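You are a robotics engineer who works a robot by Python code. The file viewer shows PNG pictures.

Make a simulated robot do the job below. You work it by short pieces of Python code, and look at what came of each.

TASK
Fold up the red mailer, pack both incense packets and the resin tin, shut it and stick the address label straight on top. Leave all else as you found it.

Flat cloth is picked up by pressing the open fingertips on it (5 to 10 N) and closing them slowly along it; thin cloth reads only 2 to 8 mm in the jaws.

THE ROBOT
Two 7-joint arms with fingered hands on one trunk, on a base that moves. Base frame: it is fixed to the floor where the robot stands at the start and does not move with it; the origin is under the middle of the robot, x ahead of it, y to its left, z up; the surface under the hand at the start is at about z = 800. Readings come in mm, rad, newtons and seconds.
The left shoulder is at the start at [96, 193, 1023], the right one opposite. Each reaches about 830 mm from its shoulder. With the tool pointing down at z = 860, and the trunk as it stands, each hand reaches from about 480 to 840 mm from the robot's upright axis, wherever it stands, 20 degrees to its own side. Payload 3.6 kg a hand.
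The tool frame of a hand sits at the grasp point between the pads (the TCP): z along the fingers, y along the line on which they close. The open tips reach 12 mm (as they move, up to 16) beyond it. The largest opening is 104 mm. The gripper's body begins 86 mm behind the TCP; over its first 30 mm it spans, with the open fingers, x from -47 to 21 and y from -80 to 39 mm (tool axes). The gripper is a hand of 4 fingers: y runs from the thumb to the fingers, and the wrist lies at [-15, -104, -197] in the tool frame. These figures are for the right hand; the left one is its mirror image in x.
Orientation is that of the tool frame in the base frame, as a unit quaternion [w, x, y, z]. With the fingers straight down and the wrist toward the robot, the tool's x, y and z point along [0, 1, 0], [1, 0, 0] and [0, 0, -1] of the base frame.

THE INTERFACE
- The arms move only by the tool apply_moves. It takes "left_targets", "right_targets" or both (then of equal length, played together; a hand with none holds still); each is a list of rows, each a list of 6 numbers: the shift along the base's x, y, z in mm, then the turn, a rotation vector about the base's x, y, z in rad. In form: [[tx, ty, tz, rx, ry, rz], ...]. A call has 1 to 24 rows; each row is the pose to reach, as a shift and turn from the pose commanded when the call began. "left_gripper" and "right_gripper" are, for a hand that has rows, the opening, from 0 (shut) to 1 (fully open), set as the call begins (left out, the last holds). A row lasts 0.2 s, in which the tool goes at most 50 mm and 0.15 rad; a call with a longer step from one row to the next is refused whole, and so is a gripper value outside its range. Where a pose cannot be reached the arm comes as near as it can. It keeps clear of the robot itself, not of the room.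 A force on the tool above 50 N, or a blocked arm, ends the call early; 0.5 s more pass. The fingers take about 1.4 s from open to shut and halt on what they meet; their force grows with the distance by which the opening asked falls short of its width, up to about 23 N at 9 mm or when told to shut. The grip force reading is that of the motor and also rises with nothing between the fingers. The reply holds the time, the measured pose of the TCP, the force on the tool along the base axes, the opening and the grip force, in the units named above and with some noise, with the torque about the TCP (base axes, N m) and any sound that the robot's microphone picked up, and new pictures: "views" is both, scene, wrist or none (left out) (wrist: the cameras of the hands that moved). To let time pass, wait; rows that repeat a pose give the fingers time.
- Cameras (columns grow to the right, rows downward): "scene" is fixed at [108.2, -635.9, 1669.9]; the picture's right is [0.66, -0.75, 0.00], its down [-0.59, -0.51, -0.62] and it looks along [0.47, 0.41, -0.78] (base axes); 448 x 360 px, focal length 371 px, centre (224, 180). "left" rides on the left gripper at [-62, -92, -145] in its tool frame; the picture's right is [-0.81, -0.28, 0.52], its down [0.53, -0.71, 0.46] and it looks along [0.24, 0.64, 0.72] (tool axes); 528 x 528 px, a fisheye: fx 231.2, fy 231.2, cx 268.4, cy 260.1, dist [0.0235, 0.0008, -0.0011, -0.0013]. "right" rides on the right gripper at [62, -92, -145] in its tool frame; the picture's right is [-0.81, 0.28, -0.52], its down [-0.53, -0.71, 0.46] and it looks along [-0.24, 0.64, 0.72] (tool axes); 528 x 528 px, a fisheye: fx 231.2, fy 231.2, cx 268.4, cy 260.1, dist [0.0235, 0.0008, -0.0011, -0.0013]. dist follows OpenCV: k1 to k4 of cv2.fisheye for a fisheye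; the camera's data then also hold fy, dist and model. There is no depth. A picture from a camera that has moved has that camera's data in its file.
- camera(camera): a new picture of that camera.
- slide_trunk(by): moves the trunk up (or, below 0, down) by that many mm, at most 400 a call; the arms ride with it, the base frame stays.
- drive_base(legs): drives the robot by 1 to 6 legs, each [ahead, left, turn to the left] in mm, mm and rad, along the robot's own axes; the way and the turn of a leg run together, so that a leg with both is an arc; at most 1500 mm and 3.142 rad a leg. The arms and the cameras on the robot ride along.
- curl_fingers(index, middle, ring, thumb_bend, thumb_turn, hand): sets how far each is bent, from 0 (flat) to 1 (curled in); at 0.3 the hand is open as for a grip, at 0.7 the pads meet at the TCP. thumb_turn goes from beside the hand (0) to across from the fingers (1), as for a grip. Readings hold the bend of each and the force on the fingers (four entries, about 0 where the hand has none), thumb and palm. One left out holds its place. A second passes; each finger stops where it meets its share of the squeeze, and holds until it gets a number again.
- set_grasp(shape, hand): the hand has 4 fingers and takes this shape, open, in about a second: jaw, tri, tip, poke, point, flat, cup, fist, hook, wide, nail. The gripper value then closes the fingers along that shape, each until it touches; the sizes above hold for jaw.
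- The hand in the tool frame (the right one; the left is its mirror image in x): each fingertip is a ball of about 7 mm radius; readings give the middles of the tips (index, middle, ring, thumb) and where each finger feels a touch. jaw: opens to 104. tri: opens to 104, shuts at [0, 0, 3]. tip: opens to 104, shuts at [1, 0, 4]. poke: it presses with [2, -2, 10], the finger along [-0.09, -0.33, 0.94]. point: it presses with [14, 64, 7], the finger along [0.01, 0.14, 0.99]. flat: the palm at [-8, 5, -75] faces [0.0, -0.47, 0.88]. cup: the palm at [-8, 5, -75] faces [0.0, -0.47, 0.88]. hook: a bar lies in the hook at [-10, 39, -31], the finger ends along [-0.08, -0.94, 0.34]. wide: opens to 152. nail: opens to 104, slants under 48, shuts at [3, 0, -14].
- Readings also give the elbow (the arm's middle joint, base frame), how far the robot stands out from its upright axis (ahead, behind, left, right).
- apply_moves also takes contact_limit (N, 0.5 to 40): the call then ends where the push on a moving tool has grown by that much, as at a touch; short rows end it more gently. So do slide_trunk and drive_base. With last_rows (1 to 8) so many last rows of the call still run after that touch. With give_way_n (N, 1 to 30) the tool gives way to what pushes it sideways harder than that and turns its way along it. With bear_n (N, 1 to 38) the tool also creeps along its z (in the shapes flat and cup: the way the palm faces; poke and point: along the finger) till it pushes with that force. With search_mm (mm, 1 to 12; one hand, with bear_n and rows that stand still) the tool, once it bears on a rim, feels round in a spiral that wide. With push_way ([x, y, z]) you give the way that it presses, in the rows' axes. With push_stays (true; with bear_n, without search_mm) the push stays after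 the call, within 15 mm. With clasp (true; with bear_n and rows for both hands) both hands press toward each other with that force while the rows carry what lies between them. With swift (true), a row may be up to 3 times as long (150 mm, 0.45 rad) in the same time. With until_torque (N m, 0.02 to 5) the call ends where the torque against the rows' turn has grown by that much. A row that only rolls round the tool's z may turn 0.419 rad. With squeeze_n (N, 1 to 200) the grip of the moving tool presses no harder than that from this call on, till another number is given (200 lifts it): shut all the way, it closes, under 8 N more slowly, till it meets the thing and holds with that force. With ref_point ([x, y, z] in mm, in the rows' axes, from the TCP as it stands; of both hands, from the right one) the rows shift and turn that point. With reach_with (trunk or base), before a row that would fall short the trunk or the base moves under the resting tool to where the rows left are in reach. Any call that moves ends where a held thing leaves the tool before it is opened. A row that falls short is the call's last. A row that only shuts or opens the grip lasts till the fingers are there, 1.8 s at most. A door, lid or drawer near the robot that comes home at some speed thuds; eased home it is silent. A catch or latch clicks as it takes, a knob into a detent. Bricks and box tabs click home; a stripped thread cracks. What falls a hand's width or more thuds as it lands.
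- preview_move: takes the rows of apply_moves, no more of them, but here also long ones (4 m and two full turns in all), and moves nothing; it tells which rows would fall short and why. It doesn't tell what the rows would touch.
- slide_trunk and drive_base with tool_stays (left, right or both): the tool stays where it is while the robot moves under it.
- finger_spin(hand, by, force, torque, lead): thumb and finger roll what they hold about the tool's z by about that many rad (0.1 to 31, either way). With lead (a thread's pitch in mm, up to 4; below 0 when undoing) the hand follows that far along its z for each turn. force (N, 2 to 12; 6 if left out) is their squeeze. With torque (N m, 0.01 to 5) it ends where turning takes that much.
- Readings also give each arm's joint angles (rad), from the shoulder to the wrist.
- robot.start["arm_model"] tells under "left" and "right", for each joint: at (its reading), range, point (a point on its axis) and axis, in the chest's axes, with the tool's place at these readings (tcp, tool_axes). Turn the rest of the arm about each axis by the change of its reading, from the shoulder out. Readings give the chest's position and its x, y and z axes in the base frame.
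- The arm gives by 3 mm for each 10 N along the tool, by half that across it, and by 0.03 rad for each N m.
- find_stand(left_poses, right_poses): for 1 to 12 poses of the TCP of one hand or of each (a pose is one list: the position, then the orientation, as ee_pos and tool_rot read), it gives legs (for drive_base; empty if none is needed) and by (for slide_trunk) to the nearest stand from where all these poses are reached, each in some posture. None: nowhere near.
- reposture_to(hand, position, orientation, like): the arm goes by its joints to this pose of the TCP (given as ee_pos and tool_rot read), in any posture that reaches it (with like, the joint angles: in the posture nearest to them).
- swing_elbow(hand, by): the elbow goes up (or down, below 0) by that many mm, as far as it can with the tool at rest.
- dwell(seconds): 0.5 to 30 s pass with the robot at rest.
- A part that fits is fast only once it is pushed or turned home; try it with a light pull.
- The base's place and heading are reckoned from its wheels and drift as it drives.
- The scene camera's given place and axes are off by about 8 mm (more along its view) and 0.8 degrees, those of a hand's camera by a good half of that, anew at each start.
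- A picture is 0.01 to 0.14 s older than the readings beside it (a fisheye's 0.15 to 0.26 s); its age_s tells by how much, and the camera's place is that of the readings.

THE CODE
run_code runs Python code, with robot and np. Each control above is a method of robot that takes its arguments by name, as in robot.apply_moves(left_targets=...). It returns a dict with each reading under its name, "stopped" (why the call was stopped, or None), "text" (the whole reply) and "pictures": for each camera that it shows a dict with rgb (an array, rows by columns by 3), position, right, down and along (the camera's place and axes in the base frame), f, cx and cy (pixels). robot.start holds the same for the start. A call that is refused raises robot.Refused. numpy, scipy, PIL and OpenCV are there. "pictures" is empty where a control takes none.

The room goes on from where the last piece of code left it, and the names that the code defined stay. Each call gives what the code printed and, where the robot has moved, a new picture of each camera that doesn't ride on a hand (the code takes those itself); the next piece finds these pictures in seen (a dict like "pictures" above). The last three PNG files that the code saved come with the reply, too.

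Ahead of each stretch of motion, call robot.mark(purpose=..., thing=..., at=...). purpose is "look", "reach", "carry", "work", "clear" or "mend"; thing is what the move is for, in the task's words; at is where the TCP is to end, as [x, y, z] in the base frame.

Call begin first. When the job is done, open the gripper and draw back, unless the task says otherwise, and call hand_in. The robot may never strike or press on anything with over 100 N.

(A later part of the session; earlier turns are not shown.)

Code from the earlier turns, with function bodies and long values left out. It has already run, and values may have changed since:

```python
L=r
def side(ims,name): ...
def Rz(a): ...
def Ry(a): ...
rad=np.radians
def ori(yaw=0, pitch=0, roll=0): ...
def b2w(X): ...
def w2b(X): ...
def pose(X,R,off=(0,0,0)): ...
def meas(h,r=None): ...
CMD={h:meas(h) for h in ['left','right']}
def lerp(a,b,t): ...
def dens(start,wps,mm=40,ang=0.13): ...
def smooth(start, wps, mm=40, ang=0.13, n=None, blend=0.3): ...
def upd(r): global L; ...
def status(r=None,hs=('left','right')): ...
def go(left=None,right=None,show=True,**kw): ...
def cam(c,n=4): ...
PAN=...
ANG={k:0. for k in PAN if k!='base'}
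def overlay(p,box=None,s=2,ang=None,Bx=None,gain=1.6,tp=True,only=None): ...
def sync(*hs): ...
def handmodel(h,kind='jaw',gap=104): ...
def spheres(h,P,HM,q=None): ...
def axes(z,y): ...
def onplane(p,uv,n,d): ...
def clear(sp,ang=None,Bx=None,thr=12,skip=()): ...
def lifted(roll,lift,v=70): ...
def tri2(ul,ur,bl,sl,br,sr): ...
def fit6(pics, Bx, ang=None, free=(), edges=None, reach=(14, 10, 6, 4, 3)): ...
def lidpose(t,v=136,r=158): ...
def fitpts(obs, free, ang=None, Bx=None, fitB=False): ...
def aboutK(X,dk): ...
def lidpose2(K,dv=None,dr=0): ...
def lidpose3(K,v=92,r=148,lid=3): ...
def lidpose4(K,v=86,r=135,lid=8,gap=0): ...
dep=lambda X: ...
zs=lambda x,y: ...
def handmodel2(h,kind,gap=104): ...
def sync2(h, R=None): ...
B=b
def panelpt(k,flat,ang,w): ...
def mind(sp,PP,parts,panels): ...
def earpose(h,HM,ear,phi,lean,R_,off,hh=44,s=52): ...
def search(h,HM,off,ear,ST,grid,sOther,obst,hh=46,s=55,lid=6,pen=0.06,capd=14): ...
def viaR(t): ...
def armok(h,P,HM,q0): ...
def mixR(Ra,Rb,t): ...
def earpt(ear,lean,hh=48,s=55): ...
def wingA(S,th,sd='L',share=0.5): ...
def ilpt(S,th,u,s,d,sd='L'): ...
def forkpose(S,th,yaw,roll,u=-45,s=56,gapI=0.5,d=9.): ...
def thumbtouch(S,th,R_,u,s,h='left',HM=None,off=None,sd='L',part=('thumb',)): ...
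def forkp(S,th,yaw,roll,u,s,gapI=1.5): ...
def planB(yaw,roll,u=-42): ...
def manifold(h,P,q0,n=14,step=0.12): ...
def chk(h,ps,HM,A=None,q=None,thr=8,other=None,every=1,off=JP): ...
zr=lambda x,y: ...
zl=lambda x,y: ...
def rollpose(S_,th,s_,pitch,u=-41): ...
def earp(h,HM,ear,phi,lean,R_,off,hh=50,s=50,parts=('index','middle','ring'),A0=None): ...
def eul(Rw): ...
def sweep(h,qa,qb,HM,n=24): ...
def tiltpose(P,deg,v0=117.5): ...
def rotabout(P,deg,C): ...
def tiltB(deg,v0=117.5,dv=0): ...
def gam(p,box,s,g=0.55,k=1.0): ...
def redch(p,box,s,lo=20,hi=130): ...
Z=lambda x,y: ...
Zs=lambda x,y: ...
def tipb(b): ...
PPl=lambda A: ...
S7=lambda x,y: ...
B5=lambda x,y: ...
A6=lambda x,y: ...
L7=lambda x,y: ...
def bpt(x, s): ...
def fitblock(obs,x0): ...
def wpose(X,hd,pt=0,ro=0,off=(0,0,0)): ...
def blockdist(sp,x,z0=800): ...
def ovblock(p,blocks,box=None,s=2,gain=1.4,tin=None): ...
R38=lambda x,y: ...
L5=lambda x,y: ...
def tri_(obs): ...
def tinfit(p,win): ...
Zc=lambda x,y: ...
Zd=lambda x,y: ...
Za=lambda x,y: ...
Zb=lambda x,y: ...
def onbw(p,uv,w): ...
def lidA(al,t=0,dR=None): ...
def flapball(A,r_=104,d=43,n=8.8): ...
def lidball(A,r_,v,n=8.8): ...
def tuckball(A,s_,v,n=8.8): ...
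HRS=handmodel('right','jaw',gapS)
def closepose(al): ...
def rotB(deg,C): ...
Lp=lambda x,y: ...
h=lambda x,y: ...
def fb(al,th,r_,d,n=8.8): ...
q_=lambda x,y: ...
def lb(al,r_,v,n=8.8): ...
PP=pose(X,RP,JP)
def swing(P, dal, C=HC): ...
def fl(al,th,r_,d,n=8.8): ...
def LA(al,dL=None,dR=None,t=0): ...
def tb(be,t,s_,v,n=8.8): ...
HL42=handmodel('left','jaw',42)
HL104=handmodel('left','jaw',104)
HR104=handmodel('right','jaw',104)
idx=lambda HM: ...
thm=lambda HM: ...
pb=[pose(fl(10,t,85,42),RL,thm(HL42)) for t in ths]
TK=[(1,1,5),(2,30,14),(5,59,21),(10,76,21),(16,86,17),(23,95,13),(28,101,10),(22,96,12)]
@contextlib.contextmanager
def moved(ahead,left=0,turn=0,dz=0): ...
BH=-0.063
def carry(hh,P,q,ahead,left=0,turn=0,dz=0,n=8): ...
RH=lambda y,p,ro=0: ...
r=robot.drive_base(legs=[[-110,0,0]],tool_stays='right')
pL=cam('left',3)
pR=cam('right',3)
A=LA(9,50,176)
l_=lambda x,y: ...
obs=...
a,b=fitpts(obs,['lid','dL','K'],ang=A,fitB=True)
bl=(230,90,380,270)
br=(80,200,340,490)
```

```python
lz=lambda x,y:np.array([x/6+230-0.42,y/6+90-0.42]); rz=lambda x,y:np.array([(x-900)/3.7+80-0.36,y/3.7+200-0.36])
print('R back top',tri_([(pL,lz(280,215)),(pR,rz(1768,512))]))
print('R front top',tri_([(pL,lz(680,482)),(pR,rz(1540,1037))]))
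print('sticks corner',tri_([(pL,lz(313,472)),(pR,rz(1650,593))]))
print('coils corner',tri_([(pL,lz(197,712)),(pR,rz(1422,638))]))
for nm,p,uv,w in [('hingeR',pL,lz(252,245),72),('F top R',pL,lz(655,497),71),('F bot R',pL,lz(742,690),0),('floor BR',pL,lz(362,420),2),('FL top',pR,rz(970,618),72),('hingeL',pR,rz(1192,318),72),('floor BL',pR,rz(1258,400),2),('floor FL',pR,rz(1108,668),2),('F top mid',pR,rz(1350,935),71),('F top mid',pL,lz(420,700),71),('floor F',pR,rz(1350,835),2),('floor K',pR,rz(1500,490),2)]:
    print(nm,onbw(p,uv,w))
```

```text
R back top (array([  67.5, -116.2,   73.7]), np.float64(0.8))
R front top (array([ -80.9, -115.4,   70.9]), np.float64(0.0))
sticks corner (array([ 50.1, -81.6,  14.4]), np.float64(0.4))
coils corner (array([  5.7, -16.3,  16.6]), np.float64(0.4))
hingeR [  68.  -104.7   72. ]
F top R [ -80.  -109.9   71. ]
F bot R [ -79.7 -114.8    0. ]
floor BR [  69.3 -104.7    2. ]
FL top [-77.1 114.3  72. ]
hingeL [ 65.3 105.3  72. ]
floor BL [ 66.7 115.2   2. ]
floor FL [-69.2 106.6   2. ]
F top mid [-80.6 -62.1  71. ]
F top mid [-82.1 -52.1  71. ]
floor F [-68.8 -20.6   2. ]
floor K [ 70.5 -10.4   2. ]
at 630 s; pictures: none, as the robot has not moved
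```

```python
B[:3]=b2w((-6.5,1.2,0)); ANG.update(K=90.5,F=90,lid=4.5,dL=47,dR=176)
HC=np.array([73.8,0,73.])
sync('left'); sync2('right',PP[1])
P0=CMD['right']; print(w2b(P0[0]),eul(P0[1]))
Rb=Rz(B[3])
ps=[(P0[0]+Rb@np.array([du,dv,dw]),P0[1]) for du,dv,dw in [(-1,-1,0),(-4,-4,0),(-7,-8,0),(-10,-13,0),(-13,-21,0),(-15,-32,0),(-17,-47,0),(-20,-64,0)]]
robot.mark(purpose='clear',thing='right dust flap of the red mailer',at=ps[-1][0].tolist())
r=go(right=ps,right_gripper=0.40)
pL=cam('left',3); pR=cam('right',3)
A=LA(7,47,90)
side([overlay(pL,(100,0,528,400),2,ang=A),overlay(pR,(0,100,400,478),2.2,ang=A)],'o.png')
```

```text
right cmd-meas [0.3 0.3 0.2] fit 0.7
[ 72.5099 -78.1484 144.1743] [ 5. -4. 42.]
t=632.6 stopped=None
 left: box=[-169.5   18.   115.8] err=[ 0.3 -0.  -0.5] rerr=0.002 F=[-0.4  0.  -0.3] T=[0.02, 0.01, -0.06] gap=41.3 ff=[0.1, 0.1, 0.0, 0.1, 0.0, 0.0]
   tips=[[-143.5, 8.2, 107.5], [-141.3, 25.6, 107.8], [-138.6, 41.6, 111.1], [-198.6, 21.9, 117.4]] q=[1.98, 0.55, -1.52, 2.37, 1.03, -1.77, 1.81] elb=[-147.  317.  310.]
 right: box=[  52.7 -143.2  145.4] err=[ 0.2 -1.1  1.2] rerr=0.007 F=[ 0.  1. -1.] T=[0.0, -0.02, 0.03] gap=42.2 ff=[0.0, 0.1, 0.0, 0.0, 0.0, 0.0]
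   tips=[[79.1, -132.5, 144.9], [80.8, -145.0, 133.5], [81.9, -160.6, 124.8], [23.7, -145.6, 144.9]] q=[2.06, 0.72, -1.69, 1.28, 2.22, -0.7, 0.18] elb=[-301. -373.  325.]
at 633 s; pictures: scene, o.png
```

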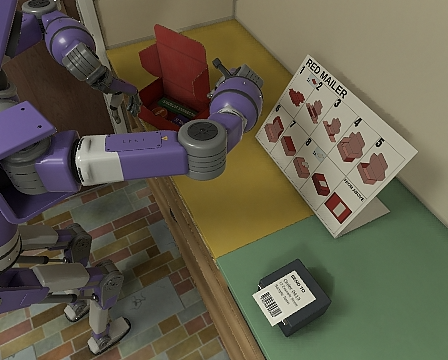

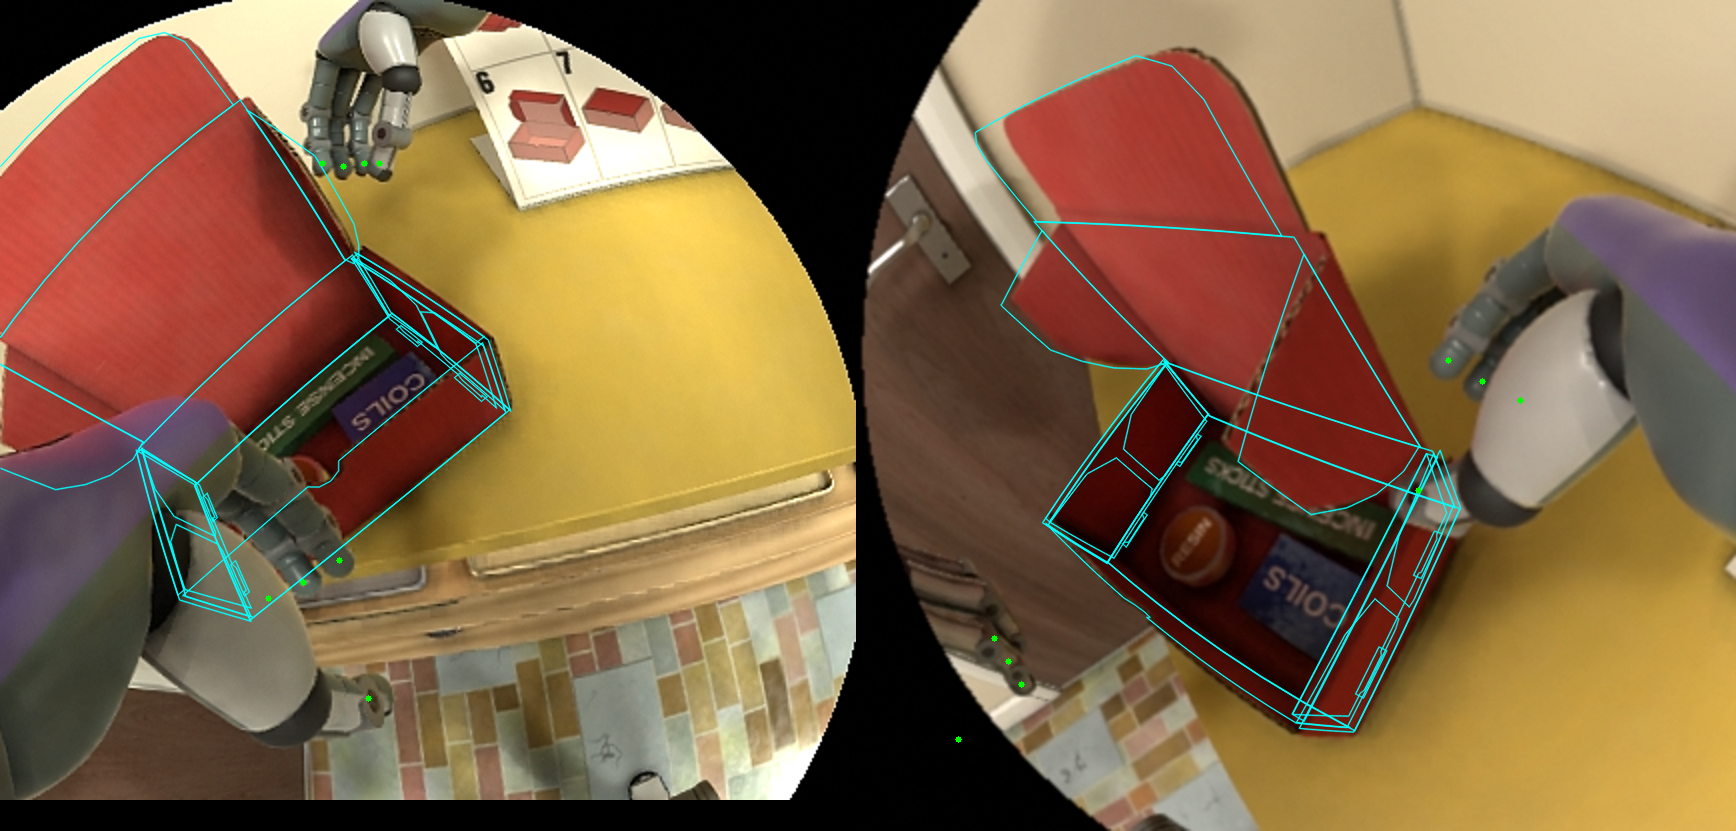

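```python
q2_=lambda x,y:np.array([(x-856)/2.2,y/2.2+100])
obs=[(pR,'F',(-145.5,113),q2_(1047,522)),(pR,'F',(-145.5,-113),q2_(1295,733)),(pR,'dL',(263,167),q2_(1012,302)),(pR,'K',(146.5,106),q2_(1170,358)),(pR,'dR',(263,-167),q2_(1223,445)),(pR,'lid',(291,-106),q2_(1324,233)),(pR,'lid',(291,106),q2_(1052,211)),
(pL,'F',(-145.5,-113),l_(491,340)),(pL,'base',(-75,-116),l_(512,405)),(pL,'lid',(291,-106),l_(249,96)),(pL,'lid',(291,106),l_(3,342)),(pL,'SR',(75.5,-188),l_(363,246))]
a,b=fitpts(obs,['lid','dL','K','F','dR'],ang=A,fitB=True)
print(w2b(b[:3]))
side([overlay(pL,(100,0,528,400),2,ang=a,Bx=b),overlay(pR,(0,100,400,478),2.2,ang=a,Bx=b)],'o.png')
```

```text
{'lid': -0.8, 'dL': 57.0, 'K': 94.6, 'F': 86.4, 'dR': 100.0} [719.482 134.214 800.      0.086] [ 0.8 -0.5  0.3  0.1 -2.3 -0.5  2.8  1.9  1.1 -1.3 -0.9  1.1 -0.   0.2  0.1  1.   0.1  0.5  0.4 -1.2 -3.4 -0.8 -0.5 -1. ]
[ 3.8971 -6.0131  0.    ]
at 633 s; pictures: o.png
```

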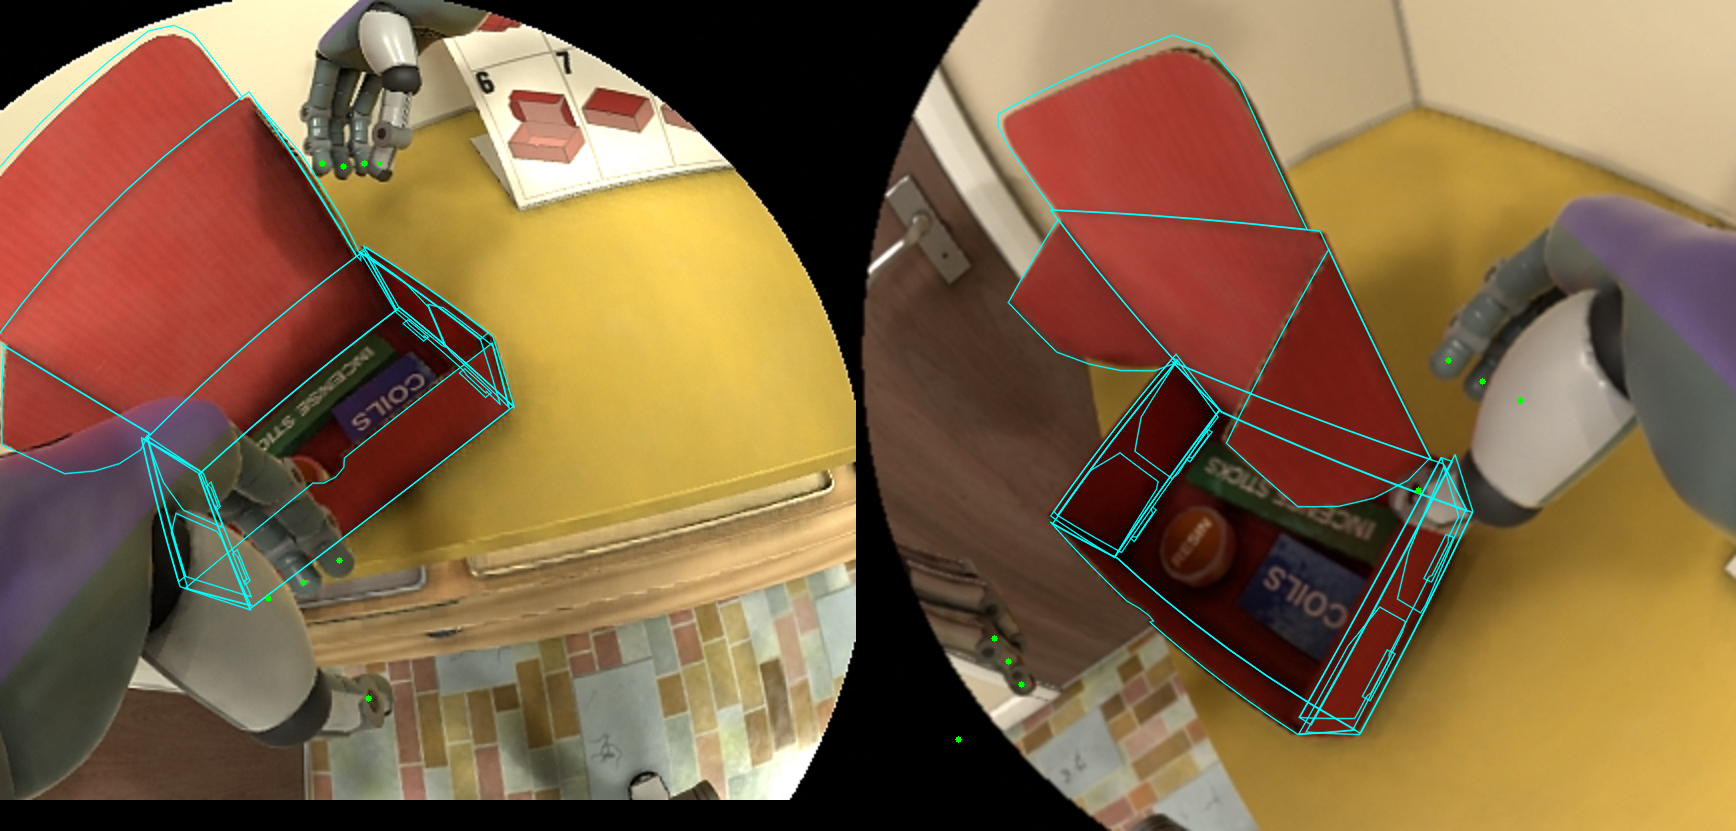

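```python
B[:]=b; B[:3]=b2w((-5,0.5,0)); ANG.update(K=90.5,F=90,lid=3.5,dL=53,dR=100)
PAN['lid']=('K',PAN['lid'][1],[(146.5,-106),(146.5,106),(290.5,106),(290.5,-106)])
PAN['tuck']=('lid',((290.5,0),(0,-1)),[(290.5,-101),(290.5,101),(337,101),(348,96),(354,84),(354,-84),(348,-96),(337,-101)])
def tuckball(A,s_,v,n=8.8): return panelpt('tuck',(290.5+s_,v),A,1.2-n)
RFr=ori(0,-8,0)
wR=[pose((0,-160,140),ori(4,-5,36)),pose((-60,-125,125),ori(2,-7,18)),pose((-76,-45,112),ori(0,-8,2)),pose((-75,-30,88),RFr)]
pRr=smooth(CMD['right'],wR,mm=36,ang=0.12)
print('right',len(pRr)); qR=chk('right',pRr+[pose((-74,-30,48),RFr)],HRS,thr=14)
B1=B.copy(); B2=np.array([740,125,800,0.05])
B[:]=B2
RL=ori(-12,-4,-42)
wL=[pose((-110,140,135),ori(-6,-6,-18)),pose((-20,205,145),ori(-12,-4,-38),thm(HL42)),pose((22,190,148),RL,thm(HL42)),pose(fl(4,53,85,42,22),RL,thm(HL42))]
pLl=smooth(CMD['left'],wL,mm=40,ang=0.12)
B[:]=B1
print('left',len(pLl)); qL=chk('left',pLl,HL42,thr=16,off=thm(HL42))
B[:]=B2
tk=[pose(tb(be,t,48,0),ori(0,p,0),thm(HR104)) for be,t,p in TK]
print('R tuck'); chk('right',tk,HR104,[LA(90-be,90,100,t) for be,t,p in TK],q=qR,thr=6,off=thm(HR104))
for y,p in [(-70,5),(-50,0),(-80,5)]:
    hold=pose((64,25,83),ori(y,p,0),idx(HL104))
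    print('hold',y,p); chk('left',smooth(pLl[-1],[hold]),HL104,LA(90,90,100),q=qL,thr=5,every=30,off=thm(HL104))
B[:]=B1
```

```text
right 8
  0 [  28. -146.  140.] e 0 [ 2.1  0.8 -1.8  1.5  2.1 -0.6  0.3]   
  1 [  -3. -151.  136.] e 0 [ 2.2  0.9 -1.9  1.6  1.9 -0.6  0.5]   
  2 [ -27. -143.  131.] e 0 [ 2.4  0.9 -2.   1.8  1.7 -0.6  0.8]   
  3 [ -46. -130.  125.] e 0 [ 2.5  0.8 -2.1  1.9  1.5 -0.6  1. ]   
  4 [ -61. -110.  120.] e 0 [ 2.5  0.8 -2.2  2.   1.3 -0.7  1.3]   
  5 [-69. -82. 115.] e 0 [ 2.5  0.6 -2.2  2.   1.2 -0.8  1.4]   
  6 [-74. -52. 107.] e 0 [ 2.5  0.5 -2.2  2.   1.2 -0.9  1.6]   
  7 [-75. -30.  85.] e 0 [ 2.5  0.3 -2.2  2.   1.2 -1.   1.7]   
  8 [-74. -30.  45.] e 0 [ 2.4  0.3 -2.2  1.9  1.1 -1.   1.7]   
left 10
  0 [-176.   50.  123.] e 0 [ 2.   0.7 -1.5  2.4  1.  -1.6  1.7] h137 w183  
  1 [-154.   79.  127.] e 0 [ 1.9  0.9 -1.4  2.4  1.  -1.5  1.6] h116 w154  
  2 [-130.  106.  131.] e 0 [ 1.9  1.1 -1.4  2.4  1.1 -1.3  1.4] h119 w138  
  3 [-103.  132.  135.] e 0 [ 1.9  1.2 -1.4  2.3  1.1 -1.1  1.2] h133 w130  
  4 [-73. 153. 138.] e 0 [ 1.9  1.2 -1.4  2.1  1.3 -0.9  1. ] h134 w128 middle-dL:12 
  5 [-40. 169. 141.] e 0 [ 1.8  1.2 -1.4  1.9  1.5 -0.8  0.8] h113 w128 index-dL:1 middle-dL:14 
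  6 [ -6. 183. 144.] e 0 [ 1.8  1.2 -1.3  1.7  1.8 -0.8  0.5] h87 w130  
  7 [ 30. 187. 146.] e 0 [ 1.8  1.1 -1.3  1.5  1.9 -0.8  0.3] h67 w113  
  8 [ 59. 166. 150.] e 0 [ 1.8  1.  -1.3  1.4  2.  -0.8  0.3] h70 w118  
  9 [ 78. 136. 157.] e 0 [ 1.8  0.9 -1.3  1.3  1.9 -0.8  0.3] h86 w134  
R tuck
  0 [-118.    0.   85.] e 0 [ 2.5  0.3 -2.2  2.   0.9 -1.1  1.9]  thumb-tuck:-1 
  1 [-117.    0.   63.] e 0 [ 2.4  0.2 -2.2  2.   0.6 -1.2  2.1]  index-lid:6 middle-lid:5 thumb-tuck:-1 
  2 [-105.    0.   52.] e 0 [ 2.4  0.2 -2.3  2.   0.5 -1.3  2.2]  index-lid:5 middle-lid:4 thumb-tuck:-1 
  3 [-96.   0.  58.] e 0 [ 2.4  0.2 -2.2  2.   0.5 -1.3  2.2]  index-lid:6 middle-lid:6 thumb-tuck:-1 
  4 [-89.   0.  71.] e 0 [ 2.4  0.2 -2.2  2.   0.6 -1.2  2.1]  thumb-tuck:-1 
  5 [-82.   0.  87.] e 0 [ 2.5  0.2 -2.2  1.9  0.7 -1.1  2. ]  thumb-tuck:-1 
  6 [-76.   0.  97.] e 0 [ 2.5  0.2 -2.2  1.9  0.8 -1.   1.9]  thumb-tuck:-1 thenar-lid:4 thenar-tuck:4 
  7 [-81.   0.  83.] e 0 [ 2.4  0.2 -2.2  1.9  0.8 -1.1  2. ]  thumb-tuck:-1 thenar-lid:5 thenar-tuck:5 
hold -70 5
  9 [ 29. 138.  74.] e 0 [ 1.8  0.7 -1.3  1.3  1.8 -1.  -0.7] h135 w194 index-lid:0 middle-K:2 middle-lid:2 
hold -50 0
  7 [ -7. 119.  84.] e 0 [ 1.9  0.7 -1.5  1.6  1.4 -0.9  0.1] h134 w183 index-lid:0 middle-K:0 middle-lid:0 thumb-SL:2 thumb-PL:2 
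hold -80 5
  10 [ 49. 142.  74.] e 0 [ 1.8  0.6 -1.3  1.1  1.9 -1.1 -1. ] h152 w202 index-lid:0 middle-K:2 middle-lid:2
at 633 s; pictures: none, as the robot has not moved
```

```python
B[:]=B2
wL=[pose((-130,150,135),ori(-6,-6,-18)),pose((-55,212,143),ori(-12,-4,-36),thm(HL42)),pose((5,212,148),RL,thm(HL42))]
pLl=smooth(CMD['left'],wL,mm=42,ang=0.12,n=8)
B[:]=B1
qL=chk('left',pLl,HL42,thr=22,off=thm(HL42))
n=max(len(pLl),len(pRr)); pRr=smooth(CMD['right'],wR,mm=36,ang=0.12,n=n); pLl=smooth(CMD['left'],wL,mm=42,ang=0.12,n=n)
robot.mark(purpose='reach',thing='front wall and left dust flap of the red mailer',at=b2w((-74,-30,48)).tolist())
r=go(left=pLl,right=pRr)
pL=cam('left',3); pR=cam('right',3)
side([overlay(pL,(100,50,528,480),2),overlay(pR,(0,50,428,480),2)],'o.png')
```

```text
0 [-179.   56.  123.] e 0 [ 2.   0.8 -1.5  2.4  1.  -1.6  1.7] h133 w178  
  1 [-160.   90.  128.] e 0 [ 1.9  1.  -1.4  2.4  1.  -1.4  1.5] h115 w147  
  2 [-138.  124.  132.] e 0 [ 1.9  1.2 -1.4  2.4  1.1 -1.2  1.4] h130 w131  
  3 [-110.  152.  136.] e 0 [ 1.9  1.3 -1.4  2.3  1.2 -1.   1.2] h149 w126  
  4 [-77. 174. 139.] e 0 [ 1.9  1.3 -1.4  2.1  1.4 -0.9  0.9] h126 w126  
  5 [-41. 191. 142.] e 0 [ 1.8  1.3 -1.4  1.9  1.7 -0.8  0.6] h96 w126 index-dL:20 
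  6 [ -2. 201. 145.] e 0 [ 1.8  1.2 -1.3  1.7  1.9 -0.8  0.4] h71 w114  
  7 [ 37. 200. 148.] e 0 [ 1.8  1.1 -1.3  1.5  2.  -0.8  0.2] h56 w101  
t=634.8 stopped=None
 left: box=[ 62.4 193.8 148.5] err=[-3.1  0.2  0.1] rerr=0.005 F=[ 0.   0.  -0.6] T=[-0.02, 0.01, 0.02] gap=41.3 ff=[0.0, 0.1, 0.1, 0.0, 0.0, 0.1]
   tips=[[87.1, 178.5, 148.4], [90.3, 191.4, 137.0], [94.1, 205.3, 128.7], [34.7, 199.4, 148.8]] q=[1.78, 1.11, -1.27, 1.45, 2.04, -0.85, 0.21] elb=[-258.  466.  294.]
 right: box=[-76.1 -30.7  90. ] err=[-1.1 -0.7  2. ] rerr=0.006 F=[-0.6  0.7  0.1] T=[0.01, 0.0, 0.01] gap=42.2 ff=[0.0, 0.0, 0.0, 0.1, 0.0, 0.1]
   tips=[[-49.4, -24.8, 82.1], [-48.7, -41.7, 82.1], [-48.6, -59.2, 86.1], [-105.1, -31.0, 91.5]] q=[2.45, 0.36, -2.11, 1.98, 1.16, -1.04, 1.64] elb=[-239. -286.  431.]
at 635 s; pictures: scene, o.png
```

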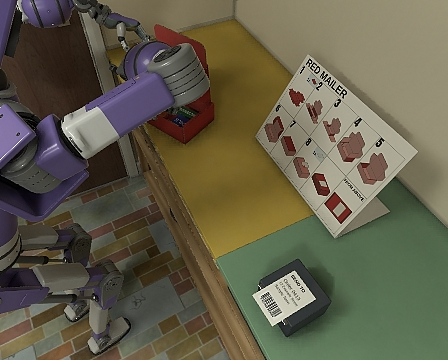

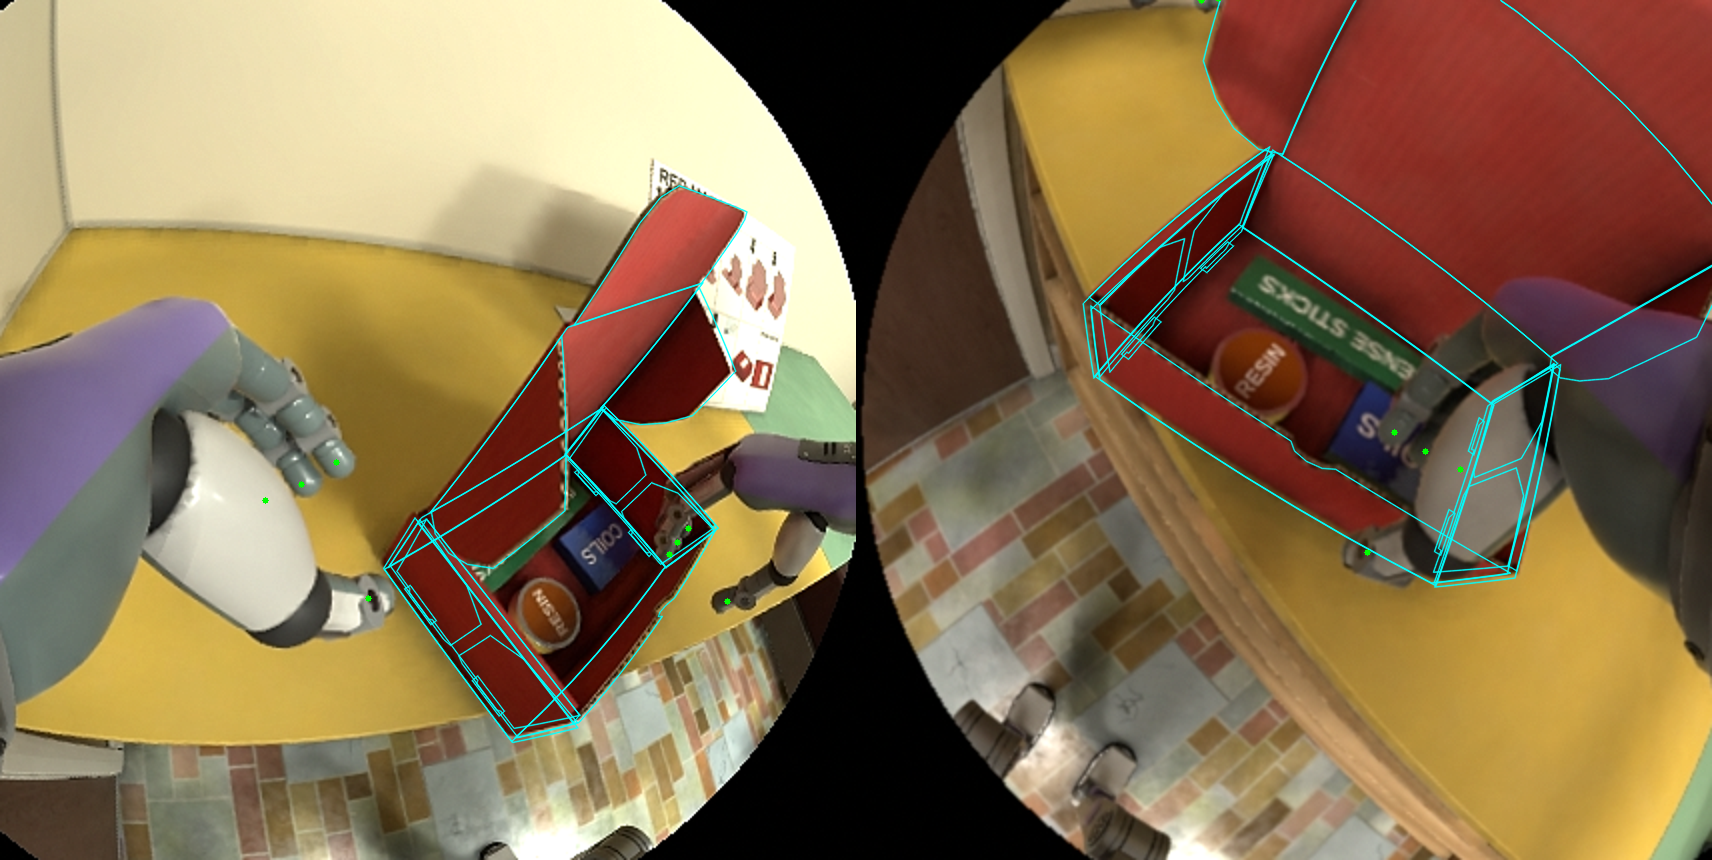

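```python
PFr=pose((-74.5,-30,47),RFr)
r=go(right=[pose((-74.5,-30,64),RFr),PFr],show=False); print(r['stopped'])
r=go(right=[PFr],right_gripper=0.0,squeeze_n=200)
B[:]=B2
PF2=pose((-74.5,-30,46.5),RFr)
robot.mark(purpose='work',thing='slide the red mailer back from the edge and hold it',at=PF2[0].tolist())
ps=[lerp(PFr,PF2,t) for t in (0.3,0.7,1)]
wl=[pose((22,195,148),RL,thm(HL42)),pose(fl(4,53,85,42,24),RL,thm(HL42))]
r=go(right=ps,show=False); print(r['stopped'])
r=go(right=[PF2]*3,bear_n=10,push_stays=True)
pL=cam('left',3); pR=cam('right',3)
side([overlay(pL,(100,50,528,480),2),overlay(pR,(0,50,428,480),2)],'o.png')
```

```text
None
t=637.7 stopped=None
 left: box=[ 62.7 194.  148.3] err=[-2.8  0.4 -0.1] rerr=0.003 F=[-0.2  0.1  0.2] T=[0.03, 0.03, 0.01] gap=41.3 ff=[0.1, 0.0, 0.0, 0.1, 0.0, 0.0]
   tips=[[87.4, 178.7, 148.2], [90.6, 191.7, 136.8], [94.4, 205.6, 128.6], [35.0, 199.4, 148.5]] q=[1.78, 1.11, -1.27, 1.46, 2.03, -0.85, 0.22] elb=[-258.  466.  294.]
 right: box=[-74.7 -30.9  46.2] err=[-0.2 -0.9 -0.8] rerr=0.003 F=[0.1 0.2 0.3] T=[0.02, -0.07, 0.06] gap=0.0 ff=[12.7, 2.5, 3.4, 0.1, 18.2, 0.0]
   tips=[[-69.9, -25.9, 41.7], [-68.5, -41.3, 43.7], [-69.2, -58.6, 44.7], [-82.4, -30.8, 45.0]] q=[2.35, 0.35, -2.14, 1.95, 1.04, -1.02, 1.69] elb=[-231. -287.  399.]
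 | left_mean force: [-0.03, -0.11, 0.01]
 | right_mean force: [0.26, 0.16, 0.41]
 | right_touch: [[5.0, 1.0, 5.2], [-11.0, 1.8, 3.4], [-27.9, 0.4, 0.8], [-0.7, -1.8, 1.4]]
None
t=639.6 stopped=None
 left: box=[ 30.3 206.5 148.6] err=[-3.3  0.2  0.2] rerr=0.004 F=[ 0.6 -0.1 -0.4] T=[0.0, -0.01, 0.01] gap=41.3 ff=[0.0, 0.0, 0.1, 0.0, 0.0, 0.1]
   tips=[[55.5, 192.2, 148.6], [58.2, 205.3, 137.1], [61.6, 219.3, 128.9], [2.4, 211.1, 148.8]] q=[1.78, 1.11, -1.27, 1.46, 2.03, -0.85, 0.22] elb=[-298.  465.  295.]
 right: box=[-75.5 -29.7  46.7] err=[0. 0. 0.] rerr=0.000 F=[-0.6  0.  10.9] T=[-0.06, -0.03, 0.06] gap=0.0 ff=[15.4, 2.9, 4.2, 0.0, 23.1, 0.0]
   tips=[[-72.8, -22.2, 42.1], [-70.6, -39.6, 44.0], [-71.9, -56.8, 46.4], [-83.9, -29.3, 44.6]] q=[2.35, 0.34, -2.15, 1.87, 1.07, -0.99, 1.65] elb=[-244. -280.  401.]
 | left_mean force: [-0.11, -0.19, -0.46]
 | right_mean force: [-2.24, 0.28, 7.9]
 | right_still pressing with: 10
 | right_touch: [[7.0, -0.9, 4.5], [-10.0, -0.7, 2.8], [-27.2, -1.0, 1.1], [-0.1, -4.4, 1.9]]
at 640 s; pictures: scene, o.png
```

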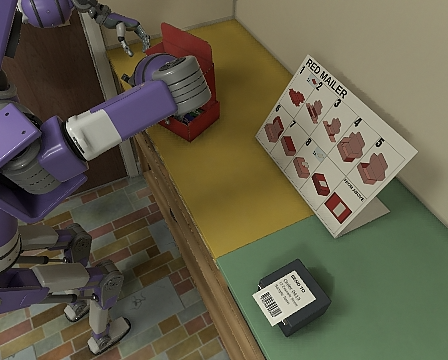

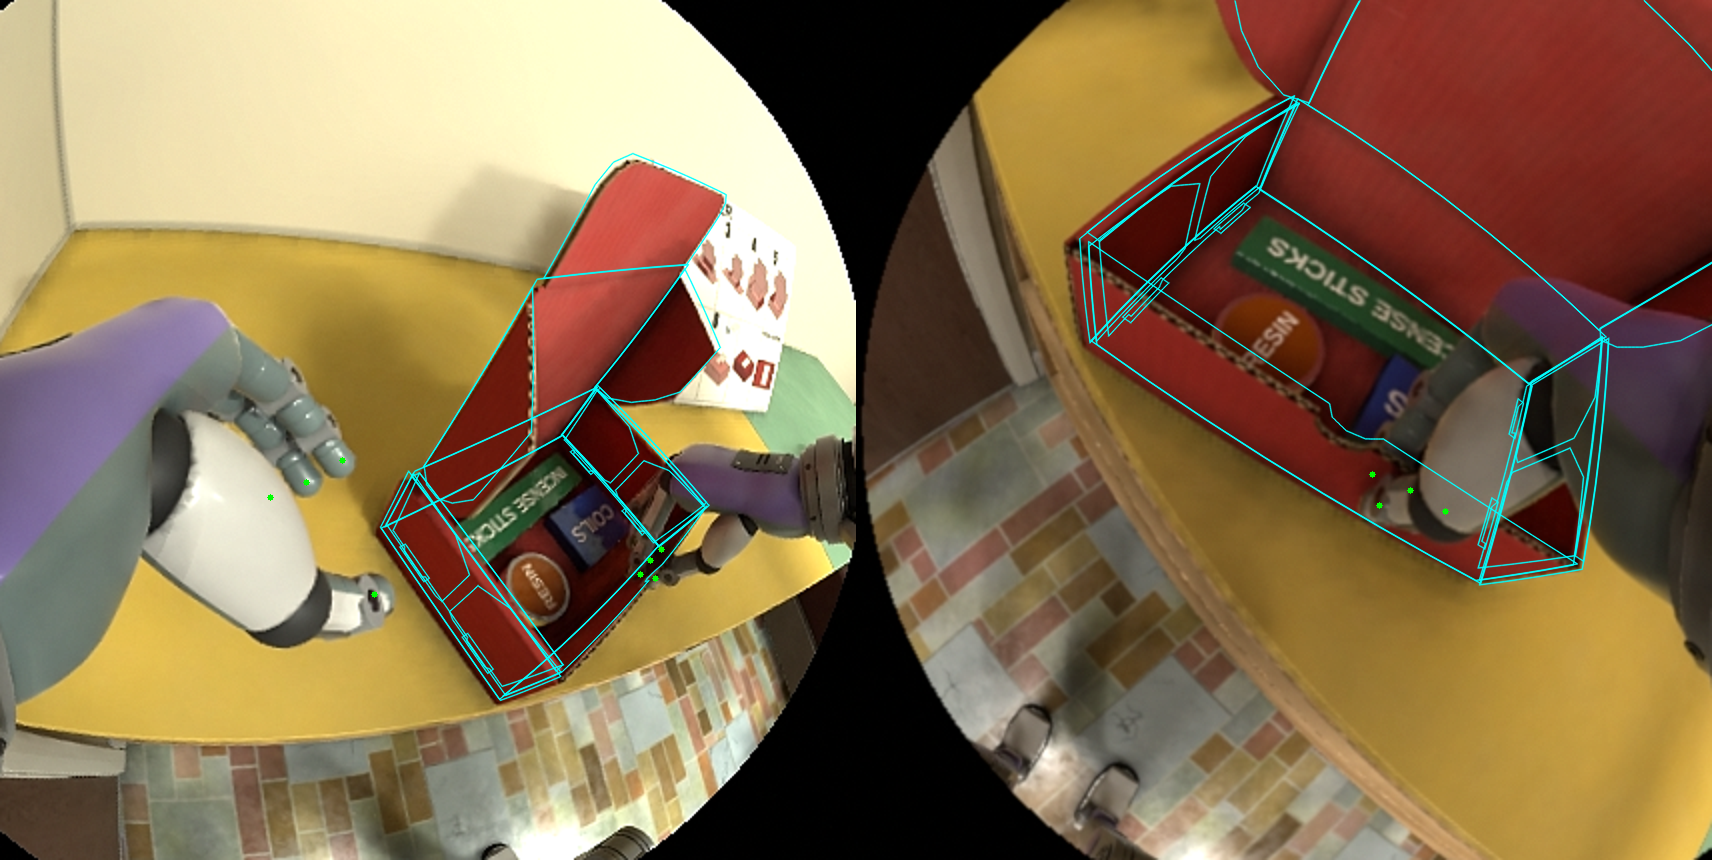

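```python
B[:3]=b2w((-3,2.5,0)); ANG.update(F=88.5,lid=4.5)
HR0_=handmodel('right','jaw',0)
spR=spheres('right',meas('right'),HR0_,np.array(L['right_joint angles']))
IL_=np.array([-6.3,27.9,3.8]); TL_=np.array([0,-29.3,3.0])
def flapangle(P,al):
    T=w2b(P[0]+P[1]@TL_); a=rad(al); d=T-np.array([73.9,0,73]); r_=-d[0]*np.sin(a)+d[2]*np.cos(a); f=-(d[0]*np.cos(a)+d[2]*np.sin(a)); o=T[1]-106
    return round(r_),round(np.hypot(f,o)),round(np.degrees(np.arctan2(f,o)+np.arcsin(8.3/np.hypot(f,o))))
Rsw=lambda dal,yaw=0:Rz(rad(yaw))@Ry(-rad(dal))@RL
app=[pose((18,192,150),RL,TL_),pose(fl(5,53,85,42,22),RL,TL_)]+[pose(fl(5,t,85,42),RL,TL_) for t in (55,69,83,96)]
As=[LA(5,53,100)]*2+[LA(5,t,100) for t in (55,69,83,96)]
sw=[]
for al_ in (9,14,19,24,29,34,39):
    R_=Rsw(0.6*(al_-5),-max(0,al_-29)*0.5)
    P=pose(lb(al_,78,91.5,8.3),R_,IL_); sw.append(P); As.append(LA(al_,96,100))
    n_=R_.T@np.array([-np.cos(rad(al_)),0,-np.sin(rad(al_))])
    print(al_,flapangle(P,al_),n_.round(2),eul(P[1]),clear(spR,LA(al_,96,100),thr=25,skip=('F','base','eFR','eFL')))
qq=chk('left',app+sw,HL42,As,other=spR,thr=7,off=IL_)
```

```text
9 (84, 46, 94) [-0.08 -0.95  0.29] [-14.  -1. -41.] 
14 (86, 46, 94) [-0.05 -0.95  0.32] [-17.   3. -41.] 
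19 (88, 45, 94) [-0.03 -0.94  0.34] [-19.   7. -40.] 
24 (89, 45, 94) [-0.   -0.93  0.36] [-21.  10. -39.] ring-dR:25 palm-dR:21
29 (91, 44, 94) [ 0.02 -0.92  0.39] [-23.  14. -38.] ring-dR:21 palm-dR:18
34 (93, 44, 91) [ 0.02 -0.9   0.43] [-28.  17. -36.] ring-dR:20 palm-dR:15
39 (94, 43, 89) [ 0.02 -0.88  0.48] [-32.  21. -35.] ring-dR:21 palm-dR:16
  0 [ 72. 172. 151.] e 0 [ 1.8  1.1 -1.3  1.4  2.  -0.8  0.3] h63 w109  204
  1 [100. 129. 157.] e 0 [ 1.9  0.9 -1.3  1.3  1.9 -0.8  0.3] h85 w132  174
  2 [ 91. 118. 156.] e 0 [ 1.9  0.9 -1.3  1.4  1.9 -0.8  0.4] h92 w140 thumb-dL:0 160
  3 [ 85. 110. 155.] e 0 [ 1.9  0.9 -1.3  1.4  1.9 -0.8  0.4] h97 w146 thumb-dL:0 150
  4 [ 80. 100. 155.] e 0 [ 1.9  0.9 -1.3  1.5  1.9 -0.8  0.5] h103 w152 index-lid:4 index-dL:5 thumb-dL:0 139
  5 [ 78.  91. 155.] e 0 [ 1.9  0.9 -1.4  1.5  1.8 -0.8  0.5] h109 w155 index-lid:2 middle-lid:3 middle-dL:4 thumb-dL:-1 130
  6 [ 70.  92. 152.] e 0 [ 1.8  1.  -1.4  1.6  1.8 -0.7  0.5] h108 w150 index-lid:-1 index-dL:6 middle-lid:0 middle-dL:1 thumb-dL:0 126
  7 [ 63.  92. 151.] e 0 [ 1.8  1.  -1.4  1.6  1.7 -0.6  0.5] h108 w147 index-lid:-1 index-dL:6 middle-lid:0 middle-dL:1 thumb-dL:0 124
  8 [ 56.  92. 150.] e 0 [ 1.8  1.  -1.4  1.7  1.7 -0.6  0.6] h109 w143 index-lid:-1 index-dL:6 middle-lid:-1 middle-dL:0 thumb-dL:0 121
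  9 [ 50.  92. 148.] e 0 [ 1.8  1.1 -1.4  1.7  1.6 -0.5  0.6] h109 w141 index-lid:-1 index-dL:7 middle-lid:-1 middle-dL:0 ring-lid:7 ring-dL:7 thumb-dL:0 119
  10 [ 43.  92. 145.] e 0 [ 1.8  1.1 -1.4  1.8  1.5 -0.4  0.6] h108 w138 index-lid:-1 middle-lid:-2 middle-dL:-1 ring-lid:6 ring-dL:6 thumb-dL:0 118
  11 [ 37.  92. 143.] e 0 [ 1.8  1.1 -1.4  1.8  1.6 -0.4  0.5] h105 w138 index-lid:-1 middle-lid:-1 middle-dL:-1 ring-lid:6 ring-dL:6 thumb-dL:2 118
  12 [ 31.  92. 139.] e 0 [ 1.7  1.1 -1.4  1.8  1.7 -0.4  0.3] h101 w137 index-lid:-1 middle-lid:-2 middle-dL:-1 ring-lid:6 ring-dL:6 thumb-dL:4 114
at 640 s; pictures: none, as the robot has not moved
```

```python
app=[pose((18,192,150),RL,TL_),pose(fl(5,53,84,43,22),RL,TL_)]+[pose(fl(5,t,83,43),RL,TL_) for t in (55,69,83,97)]
robot.mark(purpose='work',thing='fold in the left dust flap of the red mailer',at=app[-1][0].tolist())
r=go(left=dens(CMD['left'],app,mm=30))
pL=cam('left',3); pR=cam('right',3)
A=LA(6,97,100)
side([overlay(pL,(100,50,528,480),2,ang=A),overlay(pR,(100,0,428,300),3,ang=A)],'o.png')
```

```text
t=641.5 stopped=None
 left: box=[ 51.4 105.3 153.3] err=[-0.5  1.3  0.5] rerr=0.006 F=[1.  2.3 0.3] T=[-0.02, -0.03, -0.05] gap=41.1 ff=[0.1, 0.0, 0.1, 0.0, 1.9, 0.1]
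   tips=[[76.6, 90.9, 153.3], [79.4, 104.0, 141.8], [82.8, 117.9, 133.6], [23.9, 111.4, 152.2]] q=[1.87, 0.92, -1.37, 1.48, 1.84, -0.76, 0.5] elb=[-249.  420.  299.]
 right: box=[-72.5 -32.1  46.7] err=[0.  0.1 0. ] rerr=0.002 F=[-0.8  0.5 11.6] T=[-0.04, -0.01, 0.07] gap=0.0 ff=[15.2, 2.9, 4.0, 0.1, 23.0, 0.0]
   tips=[[-69.8, -24.6, 42.0], [-67.6, -42.0, 44.0], [-68.9, -59.2, 46.4], [-80.9, -31.7, 44.6]] q=[2.35, 0.34, -2.15, 1.87, 1.08, -0.99, 1.65] elb=[-241. -283.  401.]
 | left_touch: [-, -, -, [-4.1, -27.9, 7.8]]
 | right_still pressing with: 10
 | right_touch: [[6.3, -1.1, 4.4], [-11.2, -0.1, 2.6], [-27.3, -0.3, 1.0], [-0.2, -3.9, 2.2]]
at 641 s; pictures: scene, o.png
```

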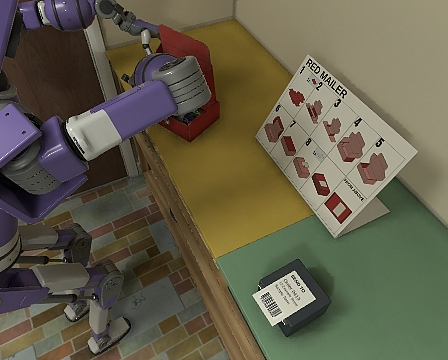

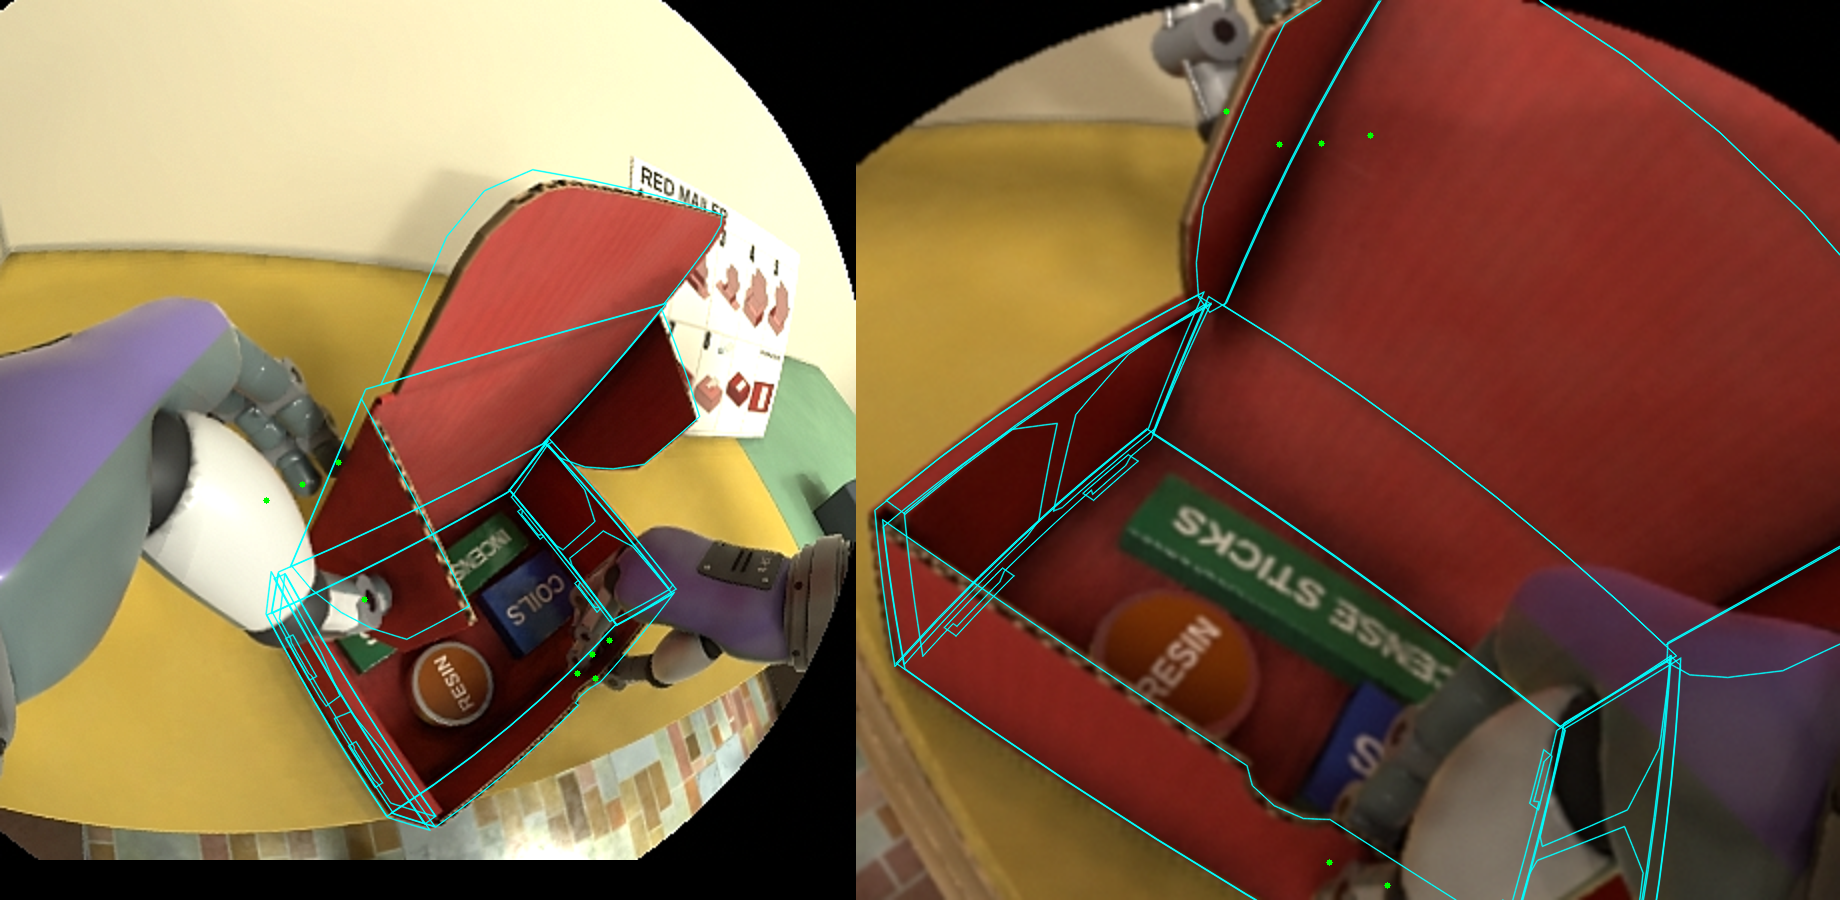

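```python
sw=[]
for al_ in (9,14,19,24,29,34,39):
    R_=Rsw(0.6*(al_-5),-max(0,al_-29)*0.5)
    sw.append(pose(lb(al_,78,88.5,8.3),R_,IL_))
robot.mark(purpose='work',thing='shut the lid of the red mailer',at=sw[-1][0].tolist())
r=go(left=sw,contact_limit=9)
pL=cam('left',3); pR=cam('right',3)
A=LA(38,92,100)
side([overlay(pL,(100,50,528,480),2,ang=A),overlay(pR,(50,0,478,400),2,ang=A)],'o.png')
```

```text
t=644.0 stopped=None
 left: box=[  8.8 104.5 131.4] err=[-0.2 -0.   1.1] rerr=0.006 F=[2.2 1.5 1.9] T=[-0.02, -0.08, 0.0] gap=39.9 ff=[3.1, 1.8, 0.2, 0.0, 1.5, 0.0]
   tips=[[32.5, 88.2, 140.0], [40.0, 100.1, 129.7], [43.0, 115.7, 123.9], [-13.6, 110.9, 121.7]] q=[1.72, 1.11, -1.41, 1.8, 1.65, -0.33, 0.38] elb=[-298.  464.  288.]
 right: box=[-73.1 -31.1  48.2] err=[-0.6  1.   1.5] rerr=0.004 F=[-2.   1.2 10.4] T=[0.02, -0.02, 0.08] gap=0.0 ff=[15.0, 2.6, 3.7, 0.0, 23.2, 0.0]
   tips=[[-70.0, -26.6, 43.1], [-68.9, -42.1, 46.0], [-67.4, -59.3, 48.6], [-81.7, -32.6, 46.1]] q=[2.34, 0.34, -2.15, 1.86, 1.07, -0.98, 1.65] elb=[-239. -280.  400.]
 | left_touch: [[-6.0, 24.4, 5.7], [10.6, 24.3, 6.2], -, [-3.5, -25.0, 8.9]]
 | right_still pressing with: 10
 | right_touch: [[3.8, 0.1, 5.2], [-11.5, -0.2, 3.7], [-28.4, -0.3, -0.7], [-1.1, -4.0, 2.2]]
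at 644 s; pictures: scene, o.png
```

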